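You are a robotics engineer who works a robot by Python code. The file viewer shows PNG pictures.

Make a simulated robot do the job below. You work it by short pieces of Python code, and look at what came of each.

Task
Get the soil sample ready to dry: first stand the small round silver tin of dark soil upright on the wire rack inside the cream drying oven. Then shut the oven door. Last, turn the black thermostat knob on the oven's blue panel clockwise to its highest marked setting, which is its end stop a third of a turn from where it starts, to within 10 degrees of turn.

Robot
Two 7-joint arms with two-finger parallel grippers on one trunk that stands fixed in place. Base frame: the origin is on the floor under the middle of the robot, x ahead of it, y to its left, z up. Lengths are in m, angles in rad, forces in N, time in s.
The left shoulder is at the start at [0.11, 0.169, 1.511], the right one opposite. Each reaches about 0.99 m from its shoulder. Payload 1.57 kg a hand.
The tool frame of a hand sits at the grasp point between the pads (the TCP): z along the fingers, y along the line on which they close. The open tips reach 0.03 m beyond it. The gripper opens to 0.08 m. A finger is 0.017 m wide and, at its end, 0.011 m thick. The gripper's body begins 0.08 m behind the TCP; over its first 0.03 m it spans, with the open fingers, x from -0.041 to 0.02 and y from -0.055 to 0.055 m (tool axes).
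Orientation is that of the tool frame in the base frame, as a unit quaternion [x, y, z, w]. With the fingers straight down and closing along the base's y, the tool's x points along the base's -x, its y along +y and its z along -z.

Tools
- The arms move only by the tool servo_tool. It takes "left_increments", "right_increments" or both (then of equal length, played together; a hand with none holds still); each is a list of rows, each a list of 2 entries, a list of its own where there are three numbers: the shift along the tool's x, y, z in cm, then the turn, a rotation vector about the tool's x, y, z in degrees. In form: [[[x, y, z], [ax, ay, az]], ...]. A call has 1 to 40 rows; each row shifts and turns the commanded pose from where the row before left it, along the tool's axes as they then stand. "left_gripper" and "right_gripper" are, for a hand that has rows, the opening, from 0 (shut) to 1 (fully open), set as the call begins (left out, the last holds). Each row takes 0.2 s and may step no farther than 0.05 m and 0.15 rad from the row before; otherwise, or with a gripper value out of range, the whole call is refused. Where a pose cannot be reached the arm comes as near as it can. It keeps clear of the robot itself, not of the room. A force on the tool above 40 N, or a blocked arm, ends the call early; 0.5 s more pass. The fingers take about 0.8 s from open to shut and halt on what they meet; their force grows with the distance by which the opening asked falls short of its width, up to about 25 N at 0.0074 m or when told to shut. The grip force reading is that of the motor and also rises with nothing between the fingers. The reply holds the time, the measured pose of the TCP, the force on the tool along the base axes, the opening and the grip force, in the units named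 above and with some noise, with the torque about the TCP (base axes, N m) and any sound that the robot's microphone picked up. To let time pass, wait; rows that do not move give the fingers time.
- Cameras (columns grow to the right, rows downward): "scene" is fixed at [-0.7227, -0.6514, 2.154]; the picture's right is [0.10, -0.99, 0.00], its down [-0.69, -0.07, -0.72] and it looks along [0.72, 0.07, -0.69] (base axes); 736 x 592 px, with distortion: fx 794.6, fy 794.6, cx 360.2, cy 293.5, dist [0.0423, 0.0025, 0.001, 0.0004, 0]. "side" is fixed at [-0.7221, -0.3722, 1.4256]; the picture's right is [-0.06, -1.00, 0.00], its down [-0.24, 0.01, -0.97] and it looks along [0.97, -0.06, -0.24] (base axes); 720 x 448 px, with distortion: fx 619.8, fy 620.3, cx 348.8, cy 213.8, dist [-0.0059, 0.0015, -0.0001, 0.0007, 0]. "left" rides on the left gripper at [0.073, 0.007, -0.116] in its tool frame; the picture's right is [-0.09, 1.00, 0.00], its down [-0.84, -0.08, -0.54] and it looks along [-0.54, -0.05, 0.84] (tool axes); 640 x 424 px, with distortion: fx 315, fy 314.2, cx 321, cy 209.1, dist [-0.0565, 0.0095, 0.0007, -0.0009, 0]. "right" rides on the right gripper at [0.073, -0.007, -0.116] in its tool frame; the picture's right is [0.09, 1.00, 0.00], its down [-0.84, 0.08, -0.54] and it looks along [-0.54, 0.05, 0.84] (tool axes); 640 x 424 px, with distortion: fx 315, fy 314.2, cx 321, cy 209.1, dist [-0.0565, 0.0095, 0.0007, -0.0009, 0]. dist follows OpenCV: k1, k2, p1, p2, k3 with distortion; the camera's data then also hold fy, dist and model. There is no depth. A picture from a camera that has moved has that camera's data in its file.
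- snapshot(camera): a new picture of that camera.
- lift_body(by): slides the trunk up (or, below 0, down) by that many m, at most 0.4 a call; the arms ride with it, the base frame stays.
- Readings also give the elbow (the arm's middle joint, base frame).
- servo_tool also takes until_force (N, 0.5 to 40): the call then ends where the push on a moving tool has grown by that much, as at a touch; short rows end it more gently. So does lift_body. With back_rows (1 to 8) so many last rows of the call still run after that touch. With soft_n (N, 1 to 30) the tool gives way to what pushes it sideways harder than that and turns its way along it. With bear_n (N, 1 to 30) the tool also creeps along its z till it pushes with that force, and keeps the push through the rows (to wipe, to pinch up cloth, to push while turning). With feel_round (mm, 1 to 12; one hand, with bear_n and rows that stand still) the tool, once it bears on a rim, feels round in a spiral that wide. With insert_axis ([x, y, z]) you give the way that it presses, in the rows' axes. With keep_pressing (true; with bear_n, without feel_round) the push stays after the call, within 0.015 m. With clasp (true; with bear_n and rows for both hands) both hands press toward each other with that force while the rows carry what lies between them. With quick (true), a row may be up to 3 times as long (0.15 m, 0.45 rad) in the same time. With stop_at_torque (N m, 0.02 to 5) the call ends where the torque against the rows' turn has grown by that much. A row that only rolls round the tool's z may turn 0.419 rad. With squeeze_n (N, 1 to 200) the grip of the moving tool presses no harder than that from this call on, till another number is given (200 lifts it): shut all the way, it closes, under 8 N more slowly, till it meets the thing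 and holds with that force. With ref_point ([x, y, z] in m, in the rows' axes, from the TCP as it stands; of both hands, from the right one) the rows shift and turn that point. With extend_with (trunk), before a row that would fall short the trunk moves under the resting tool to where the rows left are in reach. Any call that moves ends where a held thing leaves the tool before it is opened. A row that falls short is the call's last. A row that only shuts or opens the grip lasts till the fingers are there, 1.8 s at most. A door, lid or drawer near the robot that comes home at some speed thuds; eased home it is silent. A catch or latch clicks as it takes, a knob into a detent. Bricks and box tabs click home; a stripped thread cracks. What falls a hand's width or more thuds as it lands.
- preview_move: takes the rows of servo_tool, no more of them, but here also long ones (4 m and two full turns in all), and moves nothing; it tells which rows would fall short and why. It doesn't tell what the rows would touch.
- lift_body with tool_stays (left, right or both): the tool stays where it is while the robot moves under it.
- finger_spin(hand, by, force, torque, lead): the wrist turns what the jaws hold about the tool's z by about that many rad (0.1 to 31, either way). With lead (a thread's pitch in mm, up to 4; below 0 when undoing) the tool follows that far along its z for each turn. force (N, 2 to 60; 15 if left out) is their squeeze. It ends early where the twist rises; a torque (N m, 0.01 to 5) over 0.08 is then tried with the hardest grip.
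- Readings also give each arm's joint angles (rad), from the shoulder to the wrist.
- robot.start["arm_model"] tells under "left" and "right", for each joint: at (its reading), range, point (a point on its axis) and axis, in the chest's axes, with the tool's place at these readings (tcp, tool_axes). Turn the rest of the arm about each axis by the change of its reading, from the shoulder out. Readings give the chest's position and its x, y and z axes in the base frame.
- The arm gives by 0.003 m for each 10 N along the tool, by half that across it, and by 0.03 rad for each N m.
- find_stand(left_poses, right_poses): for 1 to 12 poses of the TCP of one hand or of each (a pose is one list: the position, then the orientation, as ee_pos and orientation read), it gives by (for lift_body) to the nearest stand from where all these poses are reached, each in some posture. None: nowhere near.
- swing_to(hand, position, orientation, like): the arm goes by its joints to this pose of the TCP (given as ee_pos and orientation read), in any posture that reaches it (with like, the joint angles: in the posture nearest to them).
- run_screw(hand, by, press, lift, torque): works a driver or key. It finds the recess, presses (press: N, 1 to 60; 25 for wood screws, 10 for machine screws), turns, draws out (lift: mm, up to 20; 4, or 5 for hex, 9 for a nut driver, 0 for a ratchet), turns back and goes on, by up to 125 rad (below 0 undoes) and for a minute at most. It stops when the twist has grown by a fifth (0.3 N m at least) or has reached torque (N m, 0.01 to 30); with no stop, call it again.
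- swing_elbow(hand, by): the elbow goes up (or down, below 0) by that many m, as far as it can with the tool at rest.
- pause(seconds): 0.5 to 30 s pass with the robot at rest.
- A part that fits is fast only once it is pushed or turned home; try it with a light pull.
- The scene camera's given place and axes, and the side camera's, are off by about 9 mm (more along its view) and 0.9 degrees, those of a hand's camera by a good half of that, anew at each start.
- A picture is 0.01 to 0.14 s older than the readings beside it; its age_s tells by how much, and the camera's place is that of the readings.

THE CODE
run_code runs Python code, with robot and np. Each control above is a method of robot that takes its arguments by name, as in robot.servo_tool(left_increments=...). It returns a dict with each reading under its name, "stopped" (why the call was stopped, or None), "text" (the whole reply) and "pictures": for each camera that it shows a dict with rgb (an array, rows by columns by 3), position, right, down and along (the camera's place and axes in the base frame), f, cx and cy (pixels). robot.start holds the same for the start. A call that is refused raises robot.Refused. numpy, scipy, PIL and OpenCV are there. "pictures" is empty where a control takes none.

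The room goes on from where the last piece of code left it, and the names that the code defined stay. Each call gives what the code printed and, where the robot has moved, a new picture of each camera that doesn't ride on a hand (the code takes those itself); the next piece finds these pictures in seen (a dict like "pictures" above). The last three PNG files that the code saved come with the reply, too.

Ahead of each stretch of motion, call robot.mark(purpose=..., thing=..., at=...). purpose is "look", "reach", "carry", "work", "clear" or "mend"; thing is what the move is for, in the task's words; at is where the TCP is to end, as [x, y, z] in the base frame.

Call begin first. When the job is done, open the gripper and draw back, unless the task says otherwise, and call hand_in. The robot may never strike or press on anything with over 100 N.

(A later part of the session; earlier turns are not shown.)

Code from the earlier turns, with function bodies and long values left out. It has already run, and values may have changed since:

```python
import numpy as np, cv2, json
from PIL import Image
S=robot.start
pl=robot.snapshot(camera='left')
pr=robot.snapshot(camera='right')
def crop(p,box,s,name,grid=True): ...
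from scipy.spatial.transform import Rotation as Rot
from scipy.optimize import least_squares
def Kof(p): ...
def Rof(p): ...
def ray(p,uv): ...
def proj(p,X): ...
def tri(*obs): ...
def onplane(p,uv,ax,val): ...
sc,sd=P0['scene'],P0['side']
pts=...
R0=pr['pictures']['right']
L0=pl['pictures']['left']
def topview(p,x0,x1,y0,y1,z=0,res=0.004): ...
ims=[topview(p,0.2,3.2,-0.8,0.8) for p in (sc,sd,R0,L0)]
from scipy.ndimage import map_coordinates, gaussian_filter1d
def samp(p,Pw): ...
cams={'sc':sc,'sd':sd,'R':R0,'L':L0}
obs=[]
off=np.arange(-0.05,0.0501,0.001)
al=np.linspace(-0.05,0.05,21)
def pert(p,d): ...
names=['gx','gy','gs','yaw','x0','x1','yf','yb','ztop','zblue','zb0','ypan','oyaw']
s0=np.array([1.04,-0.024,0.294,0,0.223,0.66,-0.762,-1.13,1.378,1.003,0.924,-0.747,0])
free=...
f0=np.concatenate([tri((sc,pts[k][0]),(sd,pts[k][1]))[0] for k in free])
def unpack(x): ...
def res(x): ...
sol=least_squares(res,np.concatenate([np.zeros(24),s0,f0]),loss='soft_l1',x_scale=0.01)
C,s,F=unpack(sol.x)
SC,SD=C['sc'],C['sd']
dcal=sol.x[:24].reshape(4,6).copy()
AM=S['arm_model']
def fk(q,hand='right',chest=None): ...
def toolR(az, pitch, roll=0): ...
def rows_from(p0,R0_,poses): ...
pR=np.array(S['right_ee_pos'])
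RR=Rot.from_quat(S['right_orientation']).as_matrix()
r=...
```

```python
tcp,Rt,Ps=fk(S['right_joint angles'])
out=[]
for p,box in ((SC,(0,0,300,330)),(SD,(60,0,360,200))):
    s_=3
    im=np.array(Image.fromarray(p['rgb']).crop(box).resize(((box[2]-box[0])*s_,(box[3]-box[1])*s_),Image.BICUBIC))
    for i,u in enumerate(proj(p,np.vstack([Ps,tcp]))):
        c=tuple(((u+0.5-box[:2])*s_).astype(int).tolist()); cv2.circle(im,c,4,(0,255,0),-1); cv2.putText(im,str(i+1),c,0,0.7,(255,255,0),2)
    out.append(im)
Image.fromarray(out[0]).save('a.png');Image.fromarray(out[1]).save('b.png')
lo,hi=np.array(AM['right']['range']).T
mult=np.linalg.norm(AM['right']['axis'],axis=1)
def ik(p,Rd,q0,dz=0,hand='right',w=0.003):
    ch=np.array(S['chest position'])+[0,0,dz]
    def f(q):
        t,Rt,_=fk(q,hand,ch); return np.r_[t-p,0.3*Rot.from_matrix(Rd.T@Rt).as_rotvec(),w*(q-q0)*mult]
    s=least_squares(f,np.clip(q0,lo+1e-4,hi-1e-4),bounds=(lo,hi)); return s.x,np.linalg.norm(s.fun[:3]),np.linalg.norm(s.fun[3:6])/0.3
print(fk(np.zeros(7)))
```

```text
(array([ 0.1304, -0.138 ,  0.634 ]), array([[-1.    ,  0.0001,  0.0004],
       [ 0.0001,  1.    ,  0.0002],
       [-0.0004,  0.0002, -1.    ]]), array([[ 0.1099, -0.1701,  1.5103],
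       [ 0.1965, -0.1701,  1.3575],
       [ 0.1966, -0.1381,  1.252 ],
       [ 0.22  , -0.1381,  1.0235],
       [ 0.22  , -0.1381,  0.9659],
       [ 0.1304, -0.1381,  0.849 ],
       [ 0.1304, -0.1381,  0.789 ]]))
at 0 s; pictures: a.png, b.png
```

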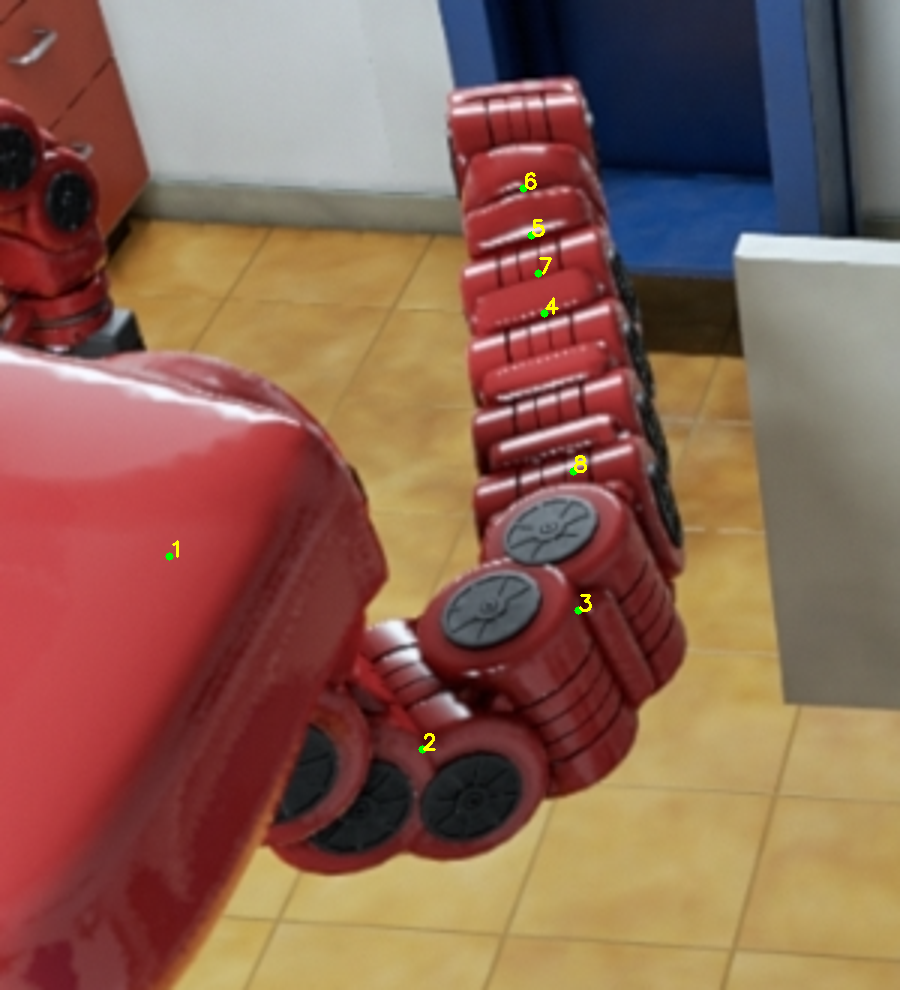

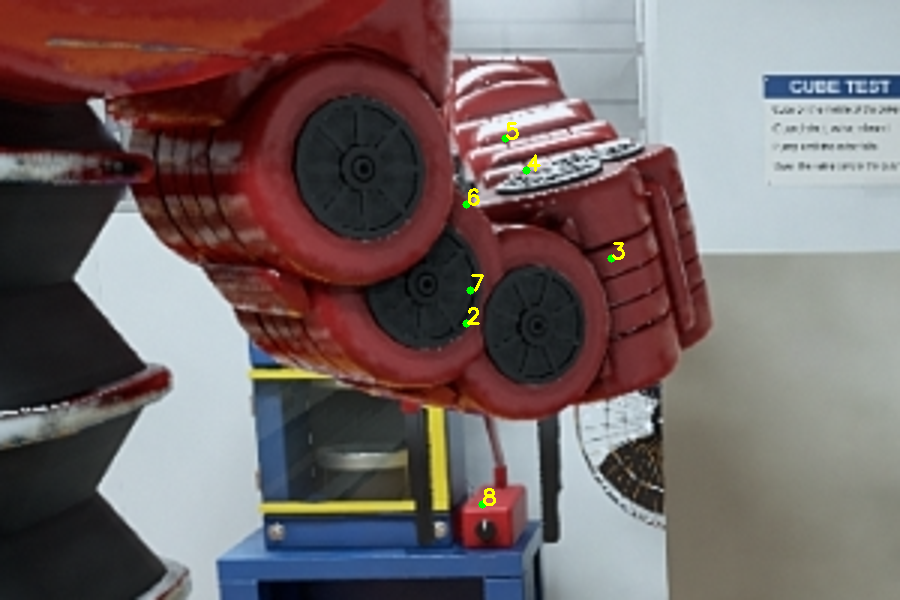

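```python
import time
class Arm:
    def __init__(s,hand):
        m=AM[hand]; s.at=np.array(m['at']); a=np.array(m['axis']); s.n=np.linalg.norm(a,axis=1); s.u=a/s.n[:,None]; s.p=np.array(m['point'])
        s.K=[np.array([[0,-u[2],u[1]],[u[2],0,-u[0]],[-u[1],u[0],0]]) for u in s.u]; s.K2=[k@k for k in s.K]
        s.tcp=np.array(m['tcp']); u,_,vt=np.linalg.svd(np.array(m['tool_axes']).T); s.Rt=u@vt; s.cp=np.array(S['chest position']); u,_,vt=np.linalg.svd(np.array(S['chest axes']).T); s.Rc=u@vt
    def fk(s,q,dz=0):
        R_=s.Rc.copy(); t=s.cp+[0,0,dz]; Ps=np.zeros((7,3)); As=np.zeros((7,3)); th=(q-s.at)*s.n
        for i in range(7):
            Ps[i]=R_@s.p[i]+t; As[i]=R_@s.u[i]*s.n[i]
            R_=R_@(np.eye(3)+np.sin(th[i])*s.K[i]+(1-np.cos(th[i]))*s.K2[i]); t=Ps[i]-R_@s.p[i]
        return R_@s.tcp+t,R_@s.Rt,Ps,As
    def ik(s,p,Rd,q0,dz=0,it=40,mid=0.0,marg=0.0):
        l,h=lo+marg/s.n,hi-marg/s.n
        q=np.clip(np.array(q0,float),l,h)
        for k in range(it):
            t,Rt,Ps,As=s.fk(q,dz); e=np.r_[p-t,0.3*cv2.Rodrigues(Rd@Rt.T)[0][:,0]]
            if np.linalg.norm(e)<2e-4 and (mid==0 or k>3): break
            J=np.vstack([np.cross(As,t-Ps).T,0.3*As.T])/s.n; act=np.ones(7)
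            for _ in range(4):
                Ja=J*act; Ji=Ja.T@np.linalg.inv(Ja@Ja.T+2e-4*np.eye(6)); d=Ji@e
                if mid and k<3:
                    g=-mid*((q-(lo+hi)/2)/((hi-lo)/2))**3*act; d+=g-Ji@(Ja@g)
                d*=min(1,0.4/max(np.abs(d).max(),1e-9)); d/=s.n
                b=((q<=l+1e-9)&(d<0))|((q>=h-1e-9)&(d>0))
                if not b.any(): break
                act[b]=0
            q=np.clip(q+d,l,h)
        t,Rt,Ps,As=s.fk(q,dz); return q,np.linalg.norm(np.r_[p-t,0.3*cv2.Rodrigues(Rd@Rt.T)[0][:,0]]),Ps
AR,AL=Arm('right'),Arm('left')
rng=np.random.default_rng(0)
def sols(A,p,Rd,dz,n=25):
    out=[]
    for _ in range(n):
        q,e,Ps=A.ik(np.array(p,float),Rd,rng.uniform(lo,hi)*0.7,dz)
        if e<1e-3: out.append((q,Ps))
    return out
def marg(q): return np.min(np.minimum(q-lo,hi-q)*mult)
t0=time.time()
for name,p,az,pi in [('tin',(0.18,-0.835,0.925),-85,30),('tin',(0.18,-0.835,0.925),-45,30),('tin',(0.18,-0.835,0.925),0,30),('front',(0.18,-0.70,1.0),-80,30),('front2',(0.38,-0.70,1.21),-70,30),('rack',(0.42,-0.87,1.18),-75,30),('knob',(0.39,-0.725,0.949),-90,5)]:
    for dz in (0.06,-0.1,-0.25,-0.4):
        ss=sols(AR,p,toolR(az,pi,0),dz,14); ss.sort(key=lambda s:-marg(s[0]))
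        print(name,az,dz,len(ss), (np.round(ss[0][0],2),np.round(ss[0][1][3],2),round(marg(ss[0][0]),2)) if ss else '')
print(time.time()-t0)
```

```text
tin -85 0.06 0 
tin -85 -0.1 13 (array([ 1.26,  0.2 ,  0.24,  0.38,  0.28, -0.36,  0.19]), array([ 0.13, -0.46,  1.02]), np.float64(0.77))
tin -85 -0.25 10 (array([ 1.26,  0.27,  0.33,  0.47,  0.45, -0.54,  0.29]), array([ 0.1 , -0.5 ,  0.93]), np.float64(0.43))
tin -85 -0.4 6 (array([ 1.95,  0.38, -0.54,  0.45, -0.71, -0.63, -0.35]), array([ 0.22, -0.53,  0.89]), np.float64(0.15))
tin -45 0.06 0 
tin -45 -0.1 12 (array([ 1.5 ,  0.31,  0.06,  0.05, -1.81,  0.25,  1.48]), array([ 0.14, -0.54,  1.08]), np.float64(0.96))
tin -45 -0.25 10 (array([ 1.14,  0.42,  0.32, -0.01, -1.83,  0.32,  1.59]), array([ 0.17, -0.55,  1.04]), np.float64(0.62))
tin -45 -0.4 6 (array([ 1.39,  0.46,  0.4 ,  0.27,  1.21, -0.59, -0.63]), array([ 0.04, -0.54,  0.93]), np.float64(0.27))
tin 0 0.06 0 
tin 0 -0.1 0 
tin 0 -0.25 0 
tin 0 -0.4 0 
front -80 0.06 11 (array([ 1.66,  0.04, -0.04,  0.5 ,  0.2 , -0.37, -0.28]), array([ 0.15, -0.32,  1.09]), np.float64(0.57))
front -80 -0.1 8 (array([-0.74, -0.26,  0.46, -0.07, -0.32,  0.1 ,  2.8 ]), array([ 0.16, -0.33,  1.07]), np.float64(0.2))
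front -80 -0.25 3 (array([-0.5 , -0.34,  0.63, -0.09, -0.36,  0.23,  2.94]), array([ 0.16, -0.36,  0.99]), np.float64(0.0))
front -80 -0.4 0 
front2 -70 0.06 8 (array([ 0.8 ,  0.19,  0.48,  0.55,  0.52, -0.56,  0.71]), array([ 0.16, -0.45,  1.23]), np.float64(0.3))
front2 -70 -0.1 7 (array([ 1.38,  0.37, -0.57,  0.55, -1.14, -0.66, -0.65]), array([ 0.4 , -0.4 ,  1.19]), np.float64(0.07))
front2 -70 -0.25 5 (array([ 0.3 ,  0.56,  0.62,  0.36,  0.25, -0.68, -0.13]), array([ 0.31, -0.42,  1.15]), np.float64(0.0))
front2 -70 -0.4 0 
rack -75 0.06 9 (array([ 1.56,  0.39, -0.19, -0.02,  1.99,  0.06, -2.07]), array([ 0.23, -0.56,  1.32]), np.float64(0.76))
rack -75 -0.1 7 (array([ 1.55,  0.44, -0.37,  0.27, -0.5 , -0.47,  0.16]), array([ 0.3 , -0.53,  1.21]), np.float64(0.52))
rack -75 -0.25 10 (array([ 1.4 ,  0.59, -0.19,  0.2 , -0.21, -0.51,  0.22]), array([ 0.29, -0.54,  1.19]), np.float64(0.17))
rack -75 -0.4 0 
knob -90 0.06 0 
knob -90 -0.1 13 (array([ 0.31,  0.17,  0.27,  0.16, -1.24, -0.28,  1.9 ]), array([ 0.33, -0.33,  1.01]), np.float64(0.72))
knob -90 -0.25 7 (array([ 1.09,  0.2 , -0.32,  0.5 , -1.01, -0.33,  0.05]), array([ 0.38, -0.33,  0.89]), np.float64(0.6))
knob -90 -0.4 6 (array([ 0.49,  0.28,  0.46,  0.5 , -0.2 , -0.58,  0.56]), array([ 0.29, -0.44,  0.82]), np.float64(0.31))
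4.720265626907349
at 0 s; pictures: none, as the robot has not moved
```

```python
def rotm(u,t):
    K=np.array([[0,-u[2],u[1]],[u[2],0,-u[0]],[-u[1],u[0],0]]); return np.eye(3)+np.sin(t)*K+(1-np.cos(t))*K@K
class Arm2(Arm):
    def __init__(s,hand):
        Arm.__init__(s,hand); s.n=np.round(s.n); R_=np.eye(3); ax=[]
        for i in range(7):
            a=np.round(R_.T@s.u[i]); ax.append(a); R_=R_@rotm(a,s.at[i]*s.n[i])
        s.ax=np.array(ax); s.R0=np.round(R_.T@s.Rt); l=0.0576
        s.seq=[(0,0.0),(1,0.085),(1,l),(1,l),(2,l),(2,l),(3,l),(3,l),(3,l),(3,l),(4,l),(5,0.0545),(5,l),(5,l),(6,0.06)]
        s.K=[np.array([[0,-u[2],u[1]],[u[2],0,-u[0]],[-u[1],u[0],0]]) for u in s.ax]; s.K2=[k@k for k in s.K]
        s.jid=np.array([j for j,_ in s.seq]); s.M=(s.jid[None,:]==np.arange(7)[:,None]).astype(float); s.off=np.zeros(7)
    def chain(s,q,dz=0):
        q=q+s.off; R_=s.Rc; t=s.cp+[0,0,dz]+s.Rc@s.p[0]; H=np.zeros((15,3)); A=np.zeros((15,3))
        Rj=[np.eye(3)+np.sin(q[i])*s.K[i]+(1-np.cos(q[i]))*s.K2[i] for i in range(7)]
        for k,(j,d) in enumerate(s.seq):
            t=t-d*R_[:,2]; H[k]=t; A[k]=R_@s.ax[j]; R_=R_@Rj[j]
        return t-0.155*R_[:,2],R_@s.R0,H,A
    def fk(s,q,dz=0):
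        t,Rt,H,A=s.chain(np.asarray(q,float),dz); s.H,s.A=H,A
        return t,Rt,(s.M@H)/s.n[:,None],s.M@A
AR,AL=Arm2('right'),Arm2('left')
for A,h in ((AR,'right'),(AL,'left')):
    print(A.ax.tolist(),A.R0.tolist())
    t,Rt,H,_=A.chain(A.at)
    print((H[[0,3,5,9,10,13,14]]-A.cp)@A.Rc-A.p, (t-A.cp)@A.Rc-A.tcp, t-S[h+'_ee_pos'], H[9]-S[h+'_elbow'])
for name,p,az,pi in [('tin',(0.18,-0.835,0.925),-85,30),('tin',(0.18,-0.835,0.925),-45,30),('tin',(0.18,-0.835,0.925),0,30),('front',(0.18,-0.70,1.0),-80,30),('front2',(0.38,-0.70,1.21),-70,30),('rack',(0.42,-0.87,1.18),-75,30),('knob',(0.39,-0.725,0.949),-90,5)]:
    for dz in (0.06,0,-0.1,-0.25,-0.4):
        ss=sols(AR,p,toolR(az,pi,0),dz,14); ss.sort(key=lambda s:-marg(s[0]))
        print(name,az,dz,len(ss), (np.round(ss[0][0],2),np.round(ss[0][1][3],2),round(marg(ss[0][0]),2)) if ss else '')
```

```text
[[0.0, 0.0, -1.0], [0.0, -1.0, -0.0], [-1.0, 0.0, -0.0], [0.0, -1.0, 0.0], [0.0, -0.0, -1.0], [0.0, -1.0, -0.0], [0.0, -0.0, -1.0]] [[-1.0, -0.0, 0.0], [-0.0, 1.0, -0.0], [-0.0, -0.0, -1.0]]
[[-0.      0.      0.    ]
 [-0.0005  0.     -0.0002]
 [-0.0004 -0.     -0.0005]
 [-0.0002 -0.     -0.0013]
 [-0.0001 -0.     -0.0014]
 [-0.0002 -0.     -0.0019]
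 [-0.0004  0.     -0.0019]] [-0.001  -0.0001 -0.0019] [-0.0048 -0.0013 -0.0011] [ 0.0001 -0.0014 -0.0023]
[[-0.0, 0.0, 1.0], [0.0, -1.0, 0.0], [1.0, 0.0, 0.0], [-0.0, -1.0, -0.0], [-0.0, -0.0, 1.0], [-0.0, -1.0, 0.0], [-0.0, -0.0, 1.0]] [[-1.0, -0.0, 0.0], [-0.0, 1.0, -0.0], [-0.0, -0.0, -1.0]]
[[-0.      0.      0.    ]
 [-0.0006  0.0001 -0.0002]
 [-0.0005  0.     -0.0005]
 [-0.0003 -0.     -0.0012]
 [-0.0002 -0.0001 -0.0013]
 [-0.0004 -0.0001 -0.0018]
 [-0.0005 -0.     -0.0018]] [-0.001  -0.     -0.0018] [-0.0047 -0.0014  0.0002] [ 0.0011  0.0002 -0.0022]
tin -85 0.06 12 (array([ 1.24,  0.23,  0.11,  0.1 ,  0.03, -0.02,  0.17]), array([ 0.14, -0.38,  1.19]), np.float64(1.03))
tin -85 0 13 (array([ 1.16,  0.17,  0.18,  0.23,  0.12, -0.14,  0.24]), array([ 0.12, -0.36,  1.12]), np.float64(0.89))
tin -85 -0.1 9 (array([ 1.32,  0.16,  0.12,  0.36,  0.09, -0.29,  0.16]), array([ 0.12, -0.35,  1.03]), np.float64(1.01))
tin -85 -0.25 6 (array([ 1.56,  0.21, -0.15,  0.45, -0.22, -0.46, -0.12]), array([ 0.16, -0.39,  0.92]), np.float64(0.66))
tin -85 -0.4 8 (array([ 1.15,  0.32,  0.43,  0.43,  0.57, -0.55,  0.28]), array([ 0.1 , -0.43,  0.86]), np.float64(0.38))
tin -45 0.06 0 
tin -45 0 9 (array([ 1.6 ,  0.36,  0.1 , -0.02,  1.44, -0.29, -1.91]), array([ 0.07, -0.45,  1.2 ]), np.float64(0.86))
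tin -45 -0.1 12 (array([ 1.56,  0.26,  0.16,  0.22,  1.14, -0.37, -1.14]), array([ 0.06, -0.41,  1.07]), np.float64(0.9))
tin -45 -0.25 11 (array([ 1.14,  0.29,  0.51,  0.23,  1.47, -0.44, -0.86]), array([ 0.06, -0.42,  0.98]), np.float64(0.23))
tin -45 -0.4 8 (array([ 1.36,  0.4 ,  0.38,  0.29,  1.21, -0.55, -0.58]), array([ 0.06, -0.46,  0.89]), np.float64(0.4))
tin 0 0.06 0 
tin 0 0 0 
tin 0 -0.1 0 
tin 0 -0.25 0 
tin 0 -0.4 0 
front -80 0.06 5 (array([ 1.63, -0.  , -0.16,  0.45,  0.05, -0.26, -0.43]), array([ 0.15, -0.22,  1.14]), np.float64(0.79))
front -80 0 3 (array([ 1.37, -0.  ,  0.17,  0.51,  0.18, -0.33,  0.22]), array([ 0.07, -0.24,  1.09]), np.float64(0.54))
front -80 -0.1 7 (array([ 1.41,  0.04,  0.47,  0.59,  0.55, -0.41,  0.63]), array([ 0.02, -0.28,  1.05]), np.float64(0.23))
front -80 -0.25 1 (array([ 1.57,  0.21,  0.57,  0.65,  1.09, -0.52,  0.81]), array([-0.01, -0.35,  0.99]), np.float64(0.0))
front -80 -0.4 5 (array([ 1.48,  0.38, -0.59,  0.59, -1.31, -0.66, -0.8 ]), array([ 0.25, -0.38,  0.93]), np.float64(0.07))
front2 -70 0.06 7 (array([ 1.02,  0.13, -0.05,  0.54, -0.25, -0.5 ,  0.05]), array([ 0.21, -0.3 ,  1.19]), np.float64(0.41))
front2 -70 0 7 (array([ 0.93,  0.17,  0.39,  0.56,  0.43, -0.56,  0.59]), array([ 0.14, -0.37,  1.18]), np.float64(0.34))
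front2 -70 -0.1 4 (array([ 1.05,  0.27, -0.27,  0.56, -0.72, -0.62, -0.31]), array([ 0.29, -0.34,  1.13]), np.float64(0.17))
front2 -70 -0.25 8 (array([ 1.42,  0.44, -0.58,  0.45, -1.05, -0.65, -0.25]), array([ 0.28, -0.38,  1.1 ]), np.float64(0.09))
front2 -70 -0.4 0 
rack -75 0.06 8 (array([ 1.19,  0.32, -0.08,  0.23, -0.35, -0.29,  0.28]), array([ 0.24, -0.42,  1.27]), np.float64(0.97))
rack -75 0 10 (array([ 1.  ,  0.34,  0.07,  0.26, -0.15, -0.35,  0.24]), array([ 0.25, -0.42,  1.23]), np.float64(0.91))
rack -75 -0.1 6 (array([ 1.21,  0.4 , -0.11,  0.28, -0.31, -0.43,  0.18]), array([ 0.25, -0.44,  1.18]), np.float64(0.74))
rack -75 -0.25 7 (array([ 1.16,  0.53, -0.06,  0.22, -0.23, -0.48,  0.17]), array([ 0.26, -0.47,  1.13]), np.float64(0.34))
rack -75 -0.4 0 
knob -90 0.06 0 
knob -90 0 11 (array([ 0.64,  0.17,  0.07,  0.16, -1.71, -0.28,  2.08]), array([ 0.23, -0.29,  1.1 ]), np.float64(0.93))
knob -90 -0.1 10 (array([ 0.68,  0.12,  0.07,  0.32, -1.26, -0.29,  1.4 ]), array([ 0.21, -0.28,  1.  ]), np.float64(1.11))
knob -90 -0.25 4 (array([ 0.67,  0.14,  0.13,  0.45, -0.81, -0.39,  0.82]), array([ 0.21, -0.3 ,  0.88]), np.float64(0.78))
knob -90 -0.4 3 (array([ 0.91,  0.24, -0.25,  0.48, -1.11, -0.38,  0.19]), array([ 0.3 , -0.31,  0.8 ]), np.float64(0.64))
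at 0 s; pictures: none, as the robot has not moved
```

```python
RC=pert(R0,dcal[2])
print('handle low', [onplane(RC,(68,197),1,y) for y in (-0.33,-0.345,-0.36)], [onplane(RC,(0,257),1,y) for y in (-0.33,-0.345,-0.36)])
print('free edge', onplane(RC,(185,104),2,0.998))
# finger shape from the hand camera, in tool axes
camT=dict(R0); Rt0=Rot.from_quat(S['right_orientation']).as_matrix(); camT['position']=np.array([0.073,-0.007,-0.116])
camT['right'],camT['down'],camT['along']=(Rt0.T@Rof(R0)).T
for n,u in [('tipL in',(242,160)),('tipL out',(222,163)),('tipR in',(393,173)),('tipR out',(413,178)),('stepL',(193,193)),('stepR',(441,213)),('baseL',(126,296)),('baseR',(499,321))]:
    print(n,onplane(camT,u,0,0.0085))
for n,u in [('redL',(117,297)),('redL2',(93,332)),('redR',(507,324)),('redR2',(527,358)),('rail',(72,372)),('houseL',(146,322)),('houseR',(487,339)),('houseL2',(100,407))]:
    print(n,onplane(camT,u,0,0.012),onplane(camT,u,0,0.02))
for az in (-60,-45,-35,-25):
    for dz in (0,-0.05,-0.1):
        ss=sols(AR,(0.178,-0.83,0.934),toolR(az,40,0),dz,14); ss.sort(key=lambda s:-marg(s[0]))
        print(az,dz,len(ss), (np.round(ss[0][0],2),np.round(ss[0][1][3],2),round(marg(ss[0][0]),2)) if ss else '')
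```

```text
handle low [array([ 0.6905, -0.33  ,  1.1467]), array([ 0.7018, -0.345 ,  1.1301]), array([ 0.7131, -0.36  ,  1.1135])] [array([ 0.6933, -0.33  ,  1.201 ]), array([ 0.7049, -0.345 ,  1.1898]), array([ 0.7165, -0.36  ,  1.1785])]
free edge [ 0.6689 -0.3054  0.998 ]
tipL in [ 0.0085 -0.0388  0.0225]
tipL out [ 0.0085 -0.047   0.0175]
tipR in [0.0085 0.0342 0.022 ]
tipR out [0.0085 0.0433 0.0184]
stepL [ 0.0085 -0.0507 -0.011 ]
stepR [ 0.0085  0.0474 -0.0115]
baseL [ 0.0085 -0.0502 -0.0629]
baseR [ 0.0085  0.0464 -0.0637]
redL [ 0.012  -0.0498 -0.0663] [ 0.02   -0.0442 -0.0728]
redL2 [ 0.012  -0.0498 -0.0759] [ 0.02   -0.0442 -0.0812]
redR [ 0.012   0.0452 -0.0673] [ 0.02    0.0384 -0.0737]
redR2 [ 0.012   0.0454 -0.0766] [ 0.02    0.0386 -0.0817]
rail [ 0.012  -0.0487 -0.0848] [ 0.02   -0.0432 -0.0889]
houseL [ 0.012  -0.0401 -0.0725] [ 0.02   -0.0357 -0.0782]
houseR [ 0.012   0.0379 -0.0719] [ 0.02    0.032  -0.0777]
houseL2 [ 0.012  -0.0402 -0.0905] [ 0.02   -0.0358 -0.0938]
-60 0 10 (array([ 1.9 ,  0.23, -0.17,  0.21,  0.37, -0.3 , -0.86]), array([ 0.09, -0.39,  1.15]), np.float64(0.56))
-60 -0.05 12 (array([ 1.81,  0.22, -0.12,  0.28,  0.35, -0.37, -0.73]), array([ 0.1 , -0.39,  1.1 ]), np.float64(0.65))
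-60 -0.1 9 (array([ 1.51,  0.22,  0.12,  0.32,  0.65, -0.4 , -0.53]), array([ 0.08, -0.39,  1.06]), np.float64(0.83))
-45 0 12 (array([ 1.42,  0.31,  0.19,  0.09,  1.12, -0.33, -1.38]), array([ 0.08, -0.43,  1.19]), np.float64(0.87))
-45 -0.05 14 (array([ 1.41,  0.28,  0.22,  0.18,  1.05, -0.38, -1.11]), array([ 0.08, -0.42,  1.13]), np.float64(0.82))
-45 -0.1 9 (array([ 1.78,  0.27, -0.03,  0.26,  0.66, -0.45, -0.94]), array([ 0.07, -0.42,  1.08]), np.float64(0.68))
-35 0 0 
-35 -0.05 12 (array([ 1.48,  0.35,  0.19,  0.08,  1.06, -0.4 , -1.46]), array([ 0.07, -0.45,  1.17]), np.float64(0.83))
-35 -0.1 12 (array([ 1.4 ,  0.34,  0.26,  0.15,  1.1 , -0.45, -1.27]), array([ 0.07, -0.45,  1.12]), np.float64(0.69))
-25 0 0 
-25 -0.05 0 
-25 -0.1 12 (array([ 1.63,  0.44,  0.11,  0.01,  0.95, -0.44, -1.62]), array([ 0.05, -0.48,  1.17]), np.float64(0.63))
at 0 s; pictures: none, as the robot has not moved
```

```python
ENV=dict(x0=0.2324,x1=0.670,yf=-0.7713,ypan=-0.757,zb=0.9007,zblue=0.992,ztop=1.372,xi0=0.267,xi1=0.635,zi1=1.337,zi0=1.027,zr=1.153,hinge=np.array([0.670,-0.740]))
def sdbox(P,a,b):
    a,b=np.array(a),np.array(b); d=np.abs(P-(a+b)/2)-(b-a)/2
    return np.linalg.norm(np.maximum(d,0),axis=-1)+np.minimum(d.max(-1),0)
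def todoor(P,phi):
    h=np.r_[ENV['hinge'],0]; return (P-h)@rotm([0,0,1],np.radians(phi))
def envd(P,phi=0):
    E=ENV; D=todoor(P,phi)
    return {'bench':sdbox(P,(0.10,-1.3,0),(2.5,-0.6216,E['zb'])),
     'white':np.minimum(sdbox(P,(-1,-1.3,0),(-0.076,-0.62,0.9)),sdbox(P,(-1,-1.3,0),(-0.127,-0.62,1.0))),
     'blue':sdbox(P,(E['x0'],-1.14,0.9),(E['x1'],E['ypan'],E['zblue'])),
     'wallN':sdbox(P,(E['x0'],-1.14,0.9),(E['xi0'],E['yf'],E['ztop'])),
     'wallF':sdbox(P,(E['xi1'],-1.14,0.9),(E['x1'],E['yf'],E['ztop'])),
     'top':sdbox(P,(E['x0'],-1.14,E['zi1']),(E['x1'],E['yf'],E['ztop'])),
     'floor':sdbox(P,(E['x0'],-1.14,0.9),(E['x1'],E['yf'],E['zi0'])),
     'rack':sdbox(P,(E['x0'],-1.14,E['zr']-0.008),(E['x1'],-0.779,E['zr'])),
     'door':sdbox(D,(-0.03,0,0.998),(0,0.436,1.369)),
     'handle':sdbox(D,(0,0.385,1.11),(0.045,0.41,1.26)),
     'trunk':np.hypot(P[...,0]+0.02,P[...,1])-0.15}
def boxpts(a,b,n=(2,3,2)):
    return np.stack(np.meshgrid(*[np.linspace(a[i],b[i],n[i]) for i in range(3)],indexing='ij'),-1).reshape(-1,3)
def gpts(gap):
    g=gap/2
    tips=np.vstack([boxpts((-0.0085,s*g,-0.005),(0.0085,s*(g+0.011),0.03),(2,2,3)) for s in (1,-1)])
    fin=np.vstack([boxpts((-0.01,s*g,-0.08),(0.01,s*(g+0.016),-0.005),(2,2,4)) for s in (1,-1)])
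    body=boxpts((-0.041,-0.055,-0.14),(0.02,0.055,-0.08),(3,4,3))
    cam=boxpts((0.045,-0.03,-0.145),(0.095,0.02,-0.10),(2,2,2))
    return {'tip':tips,'fin':fin,'body':body,'cam':cam}
RAD=np.array([0.07,0.065,0.062,0.06,0.06,0.06,0.055,0.055,0.055,0.055,0.055,0.052,0.052,0.052,0.045])
def clear(A,q,dz,gap,phi=0,skip=(),pose=None):
    t,Rt,H,_=A.chain(np.asarray(q,float),dz); out={}
    if pose is not None: t,Rt=pose
    for k,G in gpts(gap).items():
        for e,d in envd(t+G@Rt.T,phi).items():
            if (k,e) not in skip: out[k,e]=d.min()
    for e,d in envd(H,phi).items():
        out['arm',e]=(d-RAD)[(5 if e=='trunk' else 1):].min()
    return out
def worst(c,n=3): return [(k[0]+'/'+k[1],round(float(v),3)) for k,v in sorted(c.items(),key=lambda kv:kv[1])[:n]]
def doorpt(phi,r,z,off=0.0):
    return np.r_[ENV['hinge'],0]+rotm([0,0,1],np.radians(phi))@np.array([off,r,z])
t0=time.time()
for dz in (0,-0.06):
  for z in (1.05,1.30):
    for phi in (0,22,45,68,90):
        best=[]
        for az in (-150,-130,-110,-90,-70):
            for pi in (15,35,55):
                Rd=toolR(az,pi); tip=doorpt(phi,0.41,z,0.012); p=tip-0.03*Rd[:,2]
                ss=sols(AR,p,Rd,dz,4)
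                if ss:
                    sc_=[(min(marg(q)/10,min(clear(AR,q,dz,0,phi,skip=[('tip','door'),('fin','door')]).values())),q) for q,_ in ss]
                    v,q=max(sc_,key=lambda a:a[0]); best.append((round(v,3),az,pi))
        best.sort(reverse=True); print(dz,z,phi,[(float(a),b,c) for a,b,c in best[:6]])
print(time.time()-t0)
```

```text
0 1.05 0 [(0.039, -70, 15), (0.034, -90, 35), (0.03, -70, 35), (0.004, -90, 55), (-0.005, -70, 55)]
0 1.05 22 [(0.034, -90, 15), (0.022, -130, 35), (0.018, -110, 15), (0.01, -90, 55), (0.005, -110, 35), (0.002, -110, 55)]
0 1.05 45 [(0.023, -110, 15), (0.022, -130, 15), (0.007, -90, 55), (0.003, -150, 15), (0.002, -90, 35), (0.002, -130, 35)]
0 1.05 68 [(0.038, -150, 15), (0.022, -130, 15), (0.005, -110, 35), (0.005, -110, 15), (0.0, -90, 55), (0.0, -130, 55)]
0 1.05 90 [(0.038, -110, 15), (0.035, -130, 15), (0.022, -70, 35), (0.018, -130, 35), (0.009, -90, 15), (0.002, -110, 55)]
0 1.3 0 [(0.032, -70, 15), (0.012, -90, 35), (0.011, -90, 15), (0.01, -70, 35), (0.002, -70, 55)]
0 1.3 22 [(0.025, -70, 15), (0.025, -90, 15), (0.022, -70, 35), (0.0, -110, 35)]
0 1.3 45 [(0.032, -110, 15), (0.015, -90, 35), (0.006, -90, 15)]
0 1.3 68 [(0.032, -130, 15), (0.008, -130, 35), (0.007, -110, 15), (0.0, -110, 35)]
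0 1.3 90 [(0.032, -110, 15), (0.032, -130, 15), (0.025, -110, 35), (0.01, -70, 35), (0.01, -130, 35), (0.006, -150, 15)]
-0.06 1.05 0 [(0.03, -70, 35), (0.027, -90, 15), (0.019, -70, 15), (0.014, -90, 35), (0.004, -90, 55), (-0.005, -70, 55)]
-0.06 1.05 22 [(0.03, -110, 15), (0.027, -90, 15), (0.016, -130, 35), (0.01, -90, 55), (0.008, -90, 35), (0.004, -70, 55)]
-0.06 1.05 45 [(0.022, -110, 35), (0.006, -90, 55), (0.006, -110, 15), (0.0, -110, 55), (0.0, -130, 35), (-0.002, -130, 55)]
-0.06 1.05 68 [(0.038, -130, 15), (0.02, -110, 35), (0.015, -130, 35), (0.001, -90, 55), (0.001, -110, 15), (-0.003, -110, 55)]
-0.06 1.05 90 [(0.038, -110, 15), (0.035, -130, 15), (0.022, -90, 15), (0.018, -110, 35), (0.018, -130, 35), (0.012, -150, 15)]
-0.06 1.3 0 [(0.01, -70, 15), (0.003, -90, 15), (0.002, -90, 35), (0.0, -70, 55), (0.0, -70, 35)]
-0.06 1.3 22 [(0.029, -90, 15), (0.017, -70, 35), (0.003, -70, 15), (0.0, -110, 35)]
-0.06 1.3 45 [(0.011, -90, 15), (0.005, -110, 15), (0.0, -110, 35)]
-0.06 1.3 68 [(0.017, -110, 35), (0.003, -110, 15), (0.0, -90, 35), (0.0, -150, 15)]
-0.06 1.3 90 [(0.025, -130, 15), (0.02, -110, 15), (0.013, -130, 35), (0.01, -90, 15), (0.002, -110, 35), (0.002, -150, 15)]
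19.292404890060425
at 0 s; pictures: none, as the robot has not moved
```

```python
def pose7(p,Rm): return [float(v) for v in p]+[float(v) for v in Rot.from_matrix(Rm).as_quat()]
def knobpose(rho,t=33,c=(0.390,-0.740,0.949),back=0.018):
    Rm=rotm([0,-1,0],np.radians(rho))@toolR(-90,t); return np.array(c)-back*Rm[:,2],Rm
for az in (-45,-35,-30):
    print(az,robot.find_stand(right_poses=[pose7((0.172,-0.83,0.936),toolR(az,40))])['text'])
print(robot.find_stand(right_poses=[pose7((0.42,-0.85,1.19),toolR(-80,40))])['text'])
print(robot.find_stand(right_poses=[pose7(*knobpose(r_)) for r_ in (-60,0,60)])['text'])
for dz in (0,-0.06,-0.12):
  for rho in (-65,-30,0,30,65):
    p,Rm=knobpose(rho); ss=sols(AR,p,Rm,dz,10); ss.sort(key=lambda s:-marg(s[0]))
    print(dz,rho,len(ss),(np.round(ss[0][0],2),round(marg(ss[0][0]),2),worst(clear(AR,ss[0][0],dz,0.03,90),4)) if ss else '')
```

```text
-45 by: -0.2
-35 by: -0.2
-30 by: -0.3
by: 0.0
by: -0.2
0 -65 0 
0 -30 6 (array([ 1.07,  0.24, -0.22,  0.16, -1.42, -0.38,  0.9 ]), np.float64(0.82), [('tip/blue', 0.002), ('tip/floor', 0.017), ('fin/door', 0.021), ('tip/bench', 0.024)])
0 0 9 (array([ 1.45,  0.13, -0.41,  0.25, -1.4 , -0.25,  0.82]), np.float64(0.43), [('tip/blue', 0.002), ('tip/floor', 0.017), ('fin/blue', 0.031), ('fin/door', 0.031)])
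0 30 6 (array([ 0.98,  0.1 ,  0.03,  0.36, -0.32, -0.23,  1.02]), np.float64(1.15), [('tip/blue', 0.002), ('tip/floor', 0.017), ('fin/door', 0.021), ('tip/bench', 0.023)])
0 65 9 (array([ 1.6 ,  0.07, -0.26,  0.28,  0.88, -0.12, -0.27]), np.float64(0.74), [('tip/blue', 0.002), ('body/bench', 0.014), ('tip/floor', 0.017), ('fin/door', 0.018)])
-0.06 -65 0 
-0.06 -30 7 (array([ 1.1 ,  0.22, -0.28,  0.24, -1.43, -0.4 ,  0.64]), np.float64(0.7), [('tip/blue', 0.002), ('tip/floor', 0.017), ('fin/door', 0.021), ('tip/bench', 0.023)])
-0.06 0 9 (array([ 1.  ,  0.15, -0.14,  0.37, -0.83, -0.37,  0.63]), np.float64(0.93), [('tip/blue', 0.002), ('tip/floor', 0.017), ('fin/blue', 0.031), ('fin/door', 0.031)])
-0.06 30 3 (array([ 0.85,  0.1 ,  0.18,  0.42, -0.11, -0.32,  1.12]), np.float64(0.9), [('tip/blue', 0.002), ('tip/floor', 0.017), ('fin/door', 0.021), ('tip/bench', 0.023)])
-0.06 65 4 (array([ 0.84,  0.06,  0.26,  0.36,  0.08, -0.11,  1.65]), np.float64(0.73), [('tip/blue', 0.002), ('body/bench', 0.014), ('tip/floor', 0.017), ('fin/door', 0.018)])
-0.12 -65 8 (array([ 0.22,  0.34,  0.25,  0.07, -1.11, -0.45,  0.55]), np.float64(0.7), [('tip/blue', 0.002), ('body/bench', 0.014), ('tip/floor', 0.017), ('fin/door', 0.018)])
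-0.12 -30 9 (array([ 0.94,  0.23, -0.19,  0.31, -1.24, -0.45,  0.41]), np.float64(0.7), [('tip/blue', 0.002), ('tip/floor', 0.017), ('fin/door', 0.021), ('tip/bench', 0.023)])
-0.12 0 6 (array([ 0.48,  0.14,  0.42,  0.4 , -0.01, -0.49,  0.95]), np.float64(0.42), [('tip/blue', 0.002), ('tip/floor', 0.017), ('fin/blue', 0.031), ('fin/door', 0.031)])
-0.12 30 8 (array([ 0.8 ,  0.1 ,  0.3 ,  0.46,  0.08, -0.39,  1.19]), np.float64(0.66), [('tip/blue', 0.002), ('tip/floor', 0.017), ('fin/door', 0.021), ('tip/bench', 0.023)])
-0.12 65 1 (array([ 1.51,  0.05, -0.36,  0.42,  0.14, -0.24,  0.32]), np.float64(0.53), [('tip/blue', 0.002), ('body/bench', 0.014), ('tip/floor', 0.017), ('fin/door', 0.018)])
at 0 s; pictures: scene, side
```

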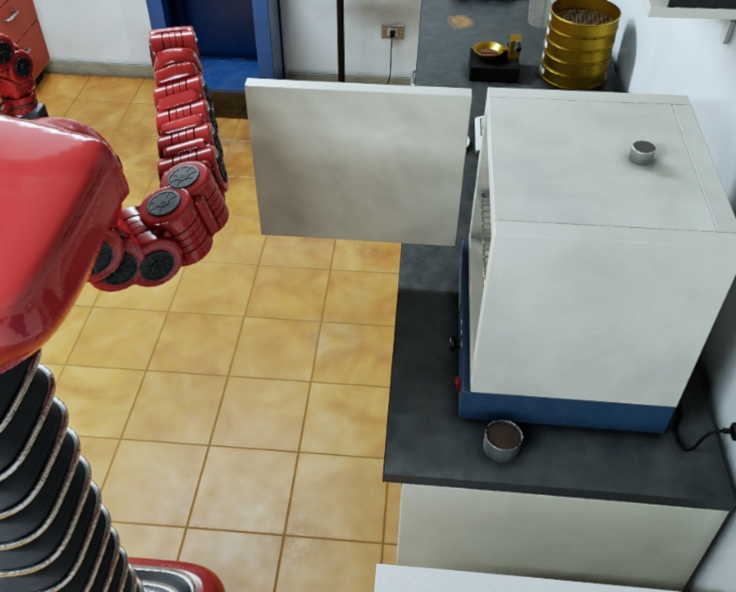

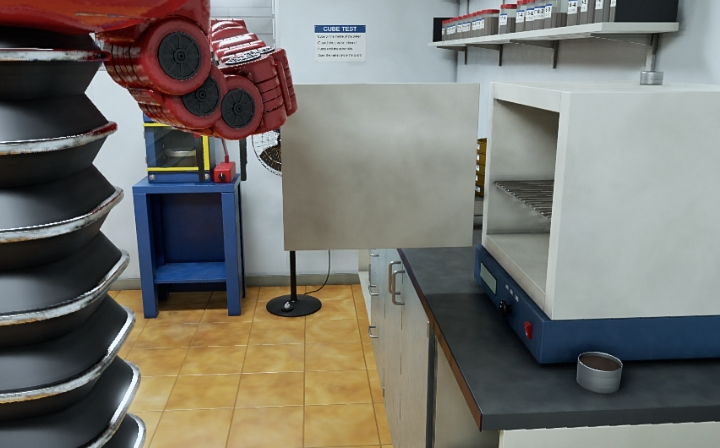

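```python
def rv(Ra,Rb): return cv2.Rodrigues(Ra.T@Rb)[0][:,0]
def collres(A,q,dz,gap,phi,skip,mg,marm):
    t,Rt,H,_=A.chain(q,dz); G=gpts_c(gap); Pw=np.vstack([t+G[0]@Rt.T,H]); r=[]
    for e,d in envd(Pw,phi).items():
        dg=d[:-15]; da=(d[-15:]-RAD)[(5 if e=='trunk' else 1):]
        for k,sl in G[1].items():
            r.append(0 if (k,e) in skip else np.sqrt(np.sum(np.maximum(mg-dg[sl],0)**2)))
        r.append(np.sqrt(np.sum(np.maximum(marm-da,0)**2)))
    return t,Rt,np.array(r)
_g={}
def gpts_c(gap):
    if gap not in _g:
        G=gpts(gap); i=0; sl={}
        for k,v in G.items(): sl[k]=slice(i,i+len(v)); i+=len(v)
        _g[gap]=(np.vstack(list(G.values())),sl)
    return _g[gap]
def optimize(A,q0,Q,spec,dz,iters=25,wv=1.0,wa=2.0,lim=0.35,verbose=False):
    # spec[k]: dict(gap,phi,skip,mg,marm,task(t,Rt)->residual)
    Q=np.array(Q,float); N=len(Q); W=np.array([1,3,2,3,0.8,2,0.6])
    def loc(k,q):
        s=spec[k]; t,Rt,r=collres(A,q,dz,s.get('gap',0.08),s.get('phi',0),s.get('skip',()),s.get('mg',0.04),s.get('marm',0.05))
        m=np.minimum(q-lo,hi-q)*mult
        return np.r_[30*r,3*np.maximum(lim-m,0),20*np.maximum(0.03-m,0),s['task'](t,Rt) if 'task' in s else []]
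    D1=np.eye(N+1)[1:]-np.eye(N+1)[:-1]; D2=D1[1:]-D1[:-1]; D=np.vstack([wv*D1,wa*D2]); Hs=D.T@D
    def cost(Q):
        return np.sum((D@np.vstack([q0,Q])*W)**2)+sum(np.sum(loc(k,Q[k])**2) for k in range(N))
    lam=1e-2; c=cost(Q)
    for it in range(iters):
        Hm=np.kron(Hs[1:,1:],np.diag(W**2)); g=((Hs@np.vstack([q0,Q]))[1:]*W**2).ravel()
        for k in range(N):
            r=loc(k,Q[k]); J=np.stack([(loc(k,Q[k]+1e-4*np.eye(7)[j])-r)/1e-4 for j in range(7)],1)
            Hm[7*k:7*k+7,7*k:7*k+7]+=J.T@J; g[7*k:7*k+7]+=J.T@r
        for _ in range(8):
            Qn=Q-np.linalg.solve(Hm+lam*np.diag(np.tile(mult**2,N)),g).reshape(N,7); cn=cost(Qn)
            if cn<c: break
            lam*=5
        if cn>=c: break
        dc=c-cn; Q,c=Qn,cn; lam=max(lam/4,1e-4)
        if dc<1e-4*c: break
    return Q,c
def at(p,Rd,w=60): return lambda t,Rt: w*np.r_[t-p,0.3*rv(Rd,Rt)]
def azp(Rt):
    z=Rt[:,2]; az=np.degrees(np.arctan2(z[1],z[0])); pi=np.degrees(np.arcsin(-z[2])); return np.round([az,pi,np.degrees(rv(toolR(az,pi),Rt)[2])])
def show(A,Q,spec,dz):
    for q,s in zip(Q,spec):
        t,Rt,H,_=A.chain(q,dz); print(np.round(t,3),azp(Rt),np.round(q,2),round(marg(q),2),worst(clear(A,q,dz,s.get('gap',0.08),s.get('phi',0),s.get('skip',())),2))
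DZ=-0.12
q0=np.array(S['right_joint angles'])
Rg=toolR(-35,40); tin=np.array([0.180,-0.8375,0.927]); pg=tin-0.014*Rg[:,2]; ppre=pg-0.075*Rg[:,2]
qp,e,_=AR.ik(ppre,Rg,[1.5,0.3,0.2,0.2,1.0,-0.45,-1.1],DZ); print(qp,e)
N=14; spec=[{} for _ in range(N)]; spec[-1]={'task':at(ppre,Rg),'mg':0.02}
spec+=[{'task':at(pg-d*Rg[:,2],Rg),'mg':0.0} for d in (0.037,0)]
t0=time.time(); Q1,c=optimize(AR,q0,np.vstack([np.linspace(q0,qp,N+1)[1:],qp,qp]),spec,DZ); print(c,time.time()-t0); show(AR,Q1,spec,DZ)
```

```text
[ 1.5856  0.3058  0.2574  0.2604  1.1547 -0.5404 -1.0409] 2.5830115884634084e-05
2.8673644653663564 4.52765965461731
[ 0.673 -0.152  1.363] [50. 29. 54.] [ 1.15  0.56 -0.5   0.26  0.92 -0.58  0.57] 0.25 [('body/door', 0.041), ('arm/door', 0.055)]
[ 0.508 -0.228  1.507] [49.  5. 43.] [ 1.43  0.52 -0.43  0.38  1.42 -0.55  0.72] 0.37 [('tip/door', 0.15), ('fin/door', 0.152)]
[ 0.385 -0.26   1.509] [45.  2. 32.] [ 1.66  0.49 -0.37  0.46  1.72 -0.54  0.76] 0.41 [('arm/trunk', 0.171), ('arm/wallN', 0.226)]
[ 0.334 -0.294  1.488] [36.  2. 24.] [ 1.83  0.47 -0.32  0.49  1.85 -0.54  0.69] 0.41 [('arm/trunk', 0.156), ('arm/wallN', 0.228)]
[ 0.315 -0.349  1.478] [26. -0. 19.] [ 1.93  0.44 -0.27  0.49  1.87 -0.54  0.56] 0.42 [('arm/trunk', 0.143), ('arm/wallN', 0.247)]
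[ 0.304 -0.423  1.469] [14. -2. 15.] [ 1.98  0.42 -0.22  0.49  1.82 -0.54  0.39] 0.41 [('arm/trunk', 0.133), ('arm/white', 0.249)]
[ 0.287 -0.508  1.45 ] [ 2. -3. 13.] [ 2.01  0.4  -0.17  0.47  1.72 -0.55  0.2 ] 0.4 [('arm/trunk', 0.125), ('fin/wallN', 0.215)]
[ 0.259 -0.594  1.413] [-10.  -2.  11.] [ 2.03  0.38 -0.13  0.45  1.61 -0.55  0.01] 0.39 [('arm/trunk', 0.118), ('tip/top', 0.126)]
[ 0.222 -0.672  1.357] [-21.   2.  10.] [ 2.03  0.36 -0.09  0.42  1.48 -0.56 -0.19] 0.38 [('tip/wallN', 0.04), ('tip/top', 0.04)]
[ 0.18  -0.735  1.285] [-30.   9.   7.] [ 2.03  0.34 -0.05  0.4   1.34 -0.56 -0.39] 0.36 [('tip/wallN', 0.047), ('tip/top', 0.07)]
[ 0.141 -0.776  1.203] [-36.  17.   4.] [ 2.01  0.33 -0.01  0.37  1.21 -0.56 -0.57] 0.35 [('tip/wallN', 0.04), ('tip/rack', 0.061)]
[ 0.12  -0.796  1.12 ] [-39.  26.   1.] [ 1.97  0.32  0.01  0.35  1.08 -0.57 -0.75] 0.35 [('tip/wallN', 0.057), ('tip/rack', 0.064)]
[ 0.114 -0.8    1.043] [-38.  34.  -0.] [ 1.92  0.31  0.03  0.32  0.97 -0.57 -0.9 ] 0.34 [('tip/wallN', 0.063), ('tip/floor', 0.064)]
[ 0.124 -0.799  0.984] [-35.  40.   0.] [ 1.86  0.3   0.04  0.29  0.89 -0.56 -1.02] 0.36 [('tip/wallN', 0.056), ('tip/blue', 0.056)]
[ 0.148 -0.815  0.96 ] [-35.  40.   0.] [ 1.8   0.31  0.03  0.25  0.85 -0.52 -1.08] 0.48 [('tip/wallN', 0.032), ('tip/blue', 0.032)]
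[ 0.171 -0.831  0.936] [-35.  40.  -0.] [ 1.75  0.33  0.03  0.21  0.83 -0.48 -1.14] 0.61 [('tip/wallN', 0.009), ('tip/blue', 0.009)]
at 0 s; pictures: none, as the robot has not moved
```

```python
from scipy.interpolate import CubicSpline, PchipInterpolator
from scipy.spatial.transform import RotationSpline, Slerp
def soft(p,Rd,wp=4,wr=0.5): return lambda t,Rt: np.r_[wp*(t-p),wr*rv(Rd,Rt)]
def refpath(keys,N):
    # keys: rows of x,y,z,az,pitch,roll ; even spacing by length
    K=np.array(keys,float); d=np.r_[0,np.cumsum(np.linalg.norm(np.diff(K[:,:3],axis=0),axis=1)+0.002*np.linalg.norm(np.diff(K[:,3:],axis=0),axis=1))]
    f=PchipInterpolator(d,K); return [(v[:3],toolR(*v[3:])) for v in f(np.linspace(0,d[-1],N+1)[1:])]
def track(A,q,poses,dz,mid=0.0):
    Q=[];E=[]
    for p,Rm in poses:
        q,e,_=A.ik(np.array(p),Rm,q,dz,mid=mid); Q.append(q);E.append(e)
    return np.array(Q),np.array(E)
up=np.array([0,0,0.12]); N=14
ref=refpath([[0.6505,-0.17,1.188,0,90,0],[0.56,-0.24,1.10,-25,65,0],[0.42,-0.54,1.08,-55,45,0],[0.26,-0.70,1.10,-50,40,0],[*(ppre+up),-35,40,0]],N)
Qi,E=track(AR,q0,ref,0,mid=0.1); print(E)
spec=[{'task':soft(*r_)} for r_ in ref]; spec[-1]={'task':at(ppre+up,Rg)}
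Q1,c=optimize(AR,q0,Qi,spec,0); print(c); show(AR,Q1,spec,0)
```

```text
[0.0526 0.     0.     0.     0.0024 0.0041 0.     0.     0.     0.     0.     0.     0.     0.    ]
5.580619326421755
[ 0.741 -0.167  1.139] [21. 69. 27.] [ 0.73  0.41 -0.49  0.19 -0.22 -0.59  0.19] 0.26 [('arm/door', 0.05), ('body/door', 0.067)]
[ 0.712 -0.198  1.054] [ 3. 66. 20.] [ 0.54  0.25 -0.46  0.33 -0.63 -0.58  0.06] 0.31 [('body/door', 0.04), ('fin/door', 0.048)]
[ 0.614 -0.254  0.992] [-23.  70.   5.] [ 0.41  0.14 -0.46  0.44 -0.93 -0.58 -0.07] 0.29 [('body/door', 0.037), ('tip/door', 0.038)]
[ 0.555 -0.345  1.017] [-43.  64.  -5.] [ 0.4   0.11 -0.45  0.52 -1.08 -0.58 -0.19] 0.31 [('tip/door', 0.038), ('fin/door', 0.044)]
[ 0.535 -0.398  1.049] [-46.  59.  -3.] [ 0.45  0.12 -0.46  0.55 -1.09 -0.57 -0.28] 0.33 [('arm/trunk', 0.047), ('tip/door', 0.054)]
[ 0.514 -0.445  1.055] [-48.  57.  -2.] [ 0.56  0.11 -0.46  0.56 -1.04 -0.57 -0.36] 0.33 [('arm/trunk', 0.05), ('tip/door', 0.074)]
[ 0.485 -0.498  1.055] [-50.  55.  -1.] [ 0.72  0.11 -0.46  0.56 -0.95 -0.56 -0.43] 0.33 [('arm/trunk', 0.053), ('tip/door', 0.101)]
[ 0.447 -0.554  1.057] [-50.  52.   2.] [ 0.91  0.1  -0.45  0.56 -0.81 -0.56 -0.51] 0.33 [('arm/trunk', 0.054), ('tip/bench', 0.129)]
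[ 0.401 -0.605  1.061] [-51.  48.   4.] [ 1.11  0.09 -0.44  0.56 -0.65 -0.56 -0.6 ] 0.34 [('arm/trunk', 0.053), ('tip/blue', 0.112)]
[ 0.351 -0.648  1.059] [-52.  46.   4.] [ 1.32  0.09 -0.42  0.55 -0.46 -0.56 -0.68] 0.35 [('arm/trunk', 0.053), ('tip/floor', 0.074)]
[ 0.301 -0.681  1.042] [-51.  47.   2.] [ 1.54  0.1  -0.37  0.52 -0.26 -0.57 -0.76] 0.32 [('tip/floor', 0.038), ('tip/wallN', 0.039)]
[ 0.209 -0.737  1.042] [-55.  47.  -5.] [ 1.8   0.14 -0.3   0.46 -0.05 -0.58 -0.86] 0.31 [('tip/wallN', 0.038), ('tip/floor', 0.038)]
[ 0.14  -0.788  1.074] [-52.  45.  -9.] [ 2.    0.22 -0.24  0.38  0.23 -0.57 -0.96] 0.35 [('tip/wallN', 0.038), ('tip/floor', 0.047)]
[ 0.125 -0.797  1.104] [-35.  40.  -0.] [ 2.14  0.3  -0.2   0.28  0.58 -0.57 -1.06] 0.32 [('tip/wallN', 0.055), ('fin/wallN', 0.076)]
at 0 s; pictures: none, as the robot has not moved
```

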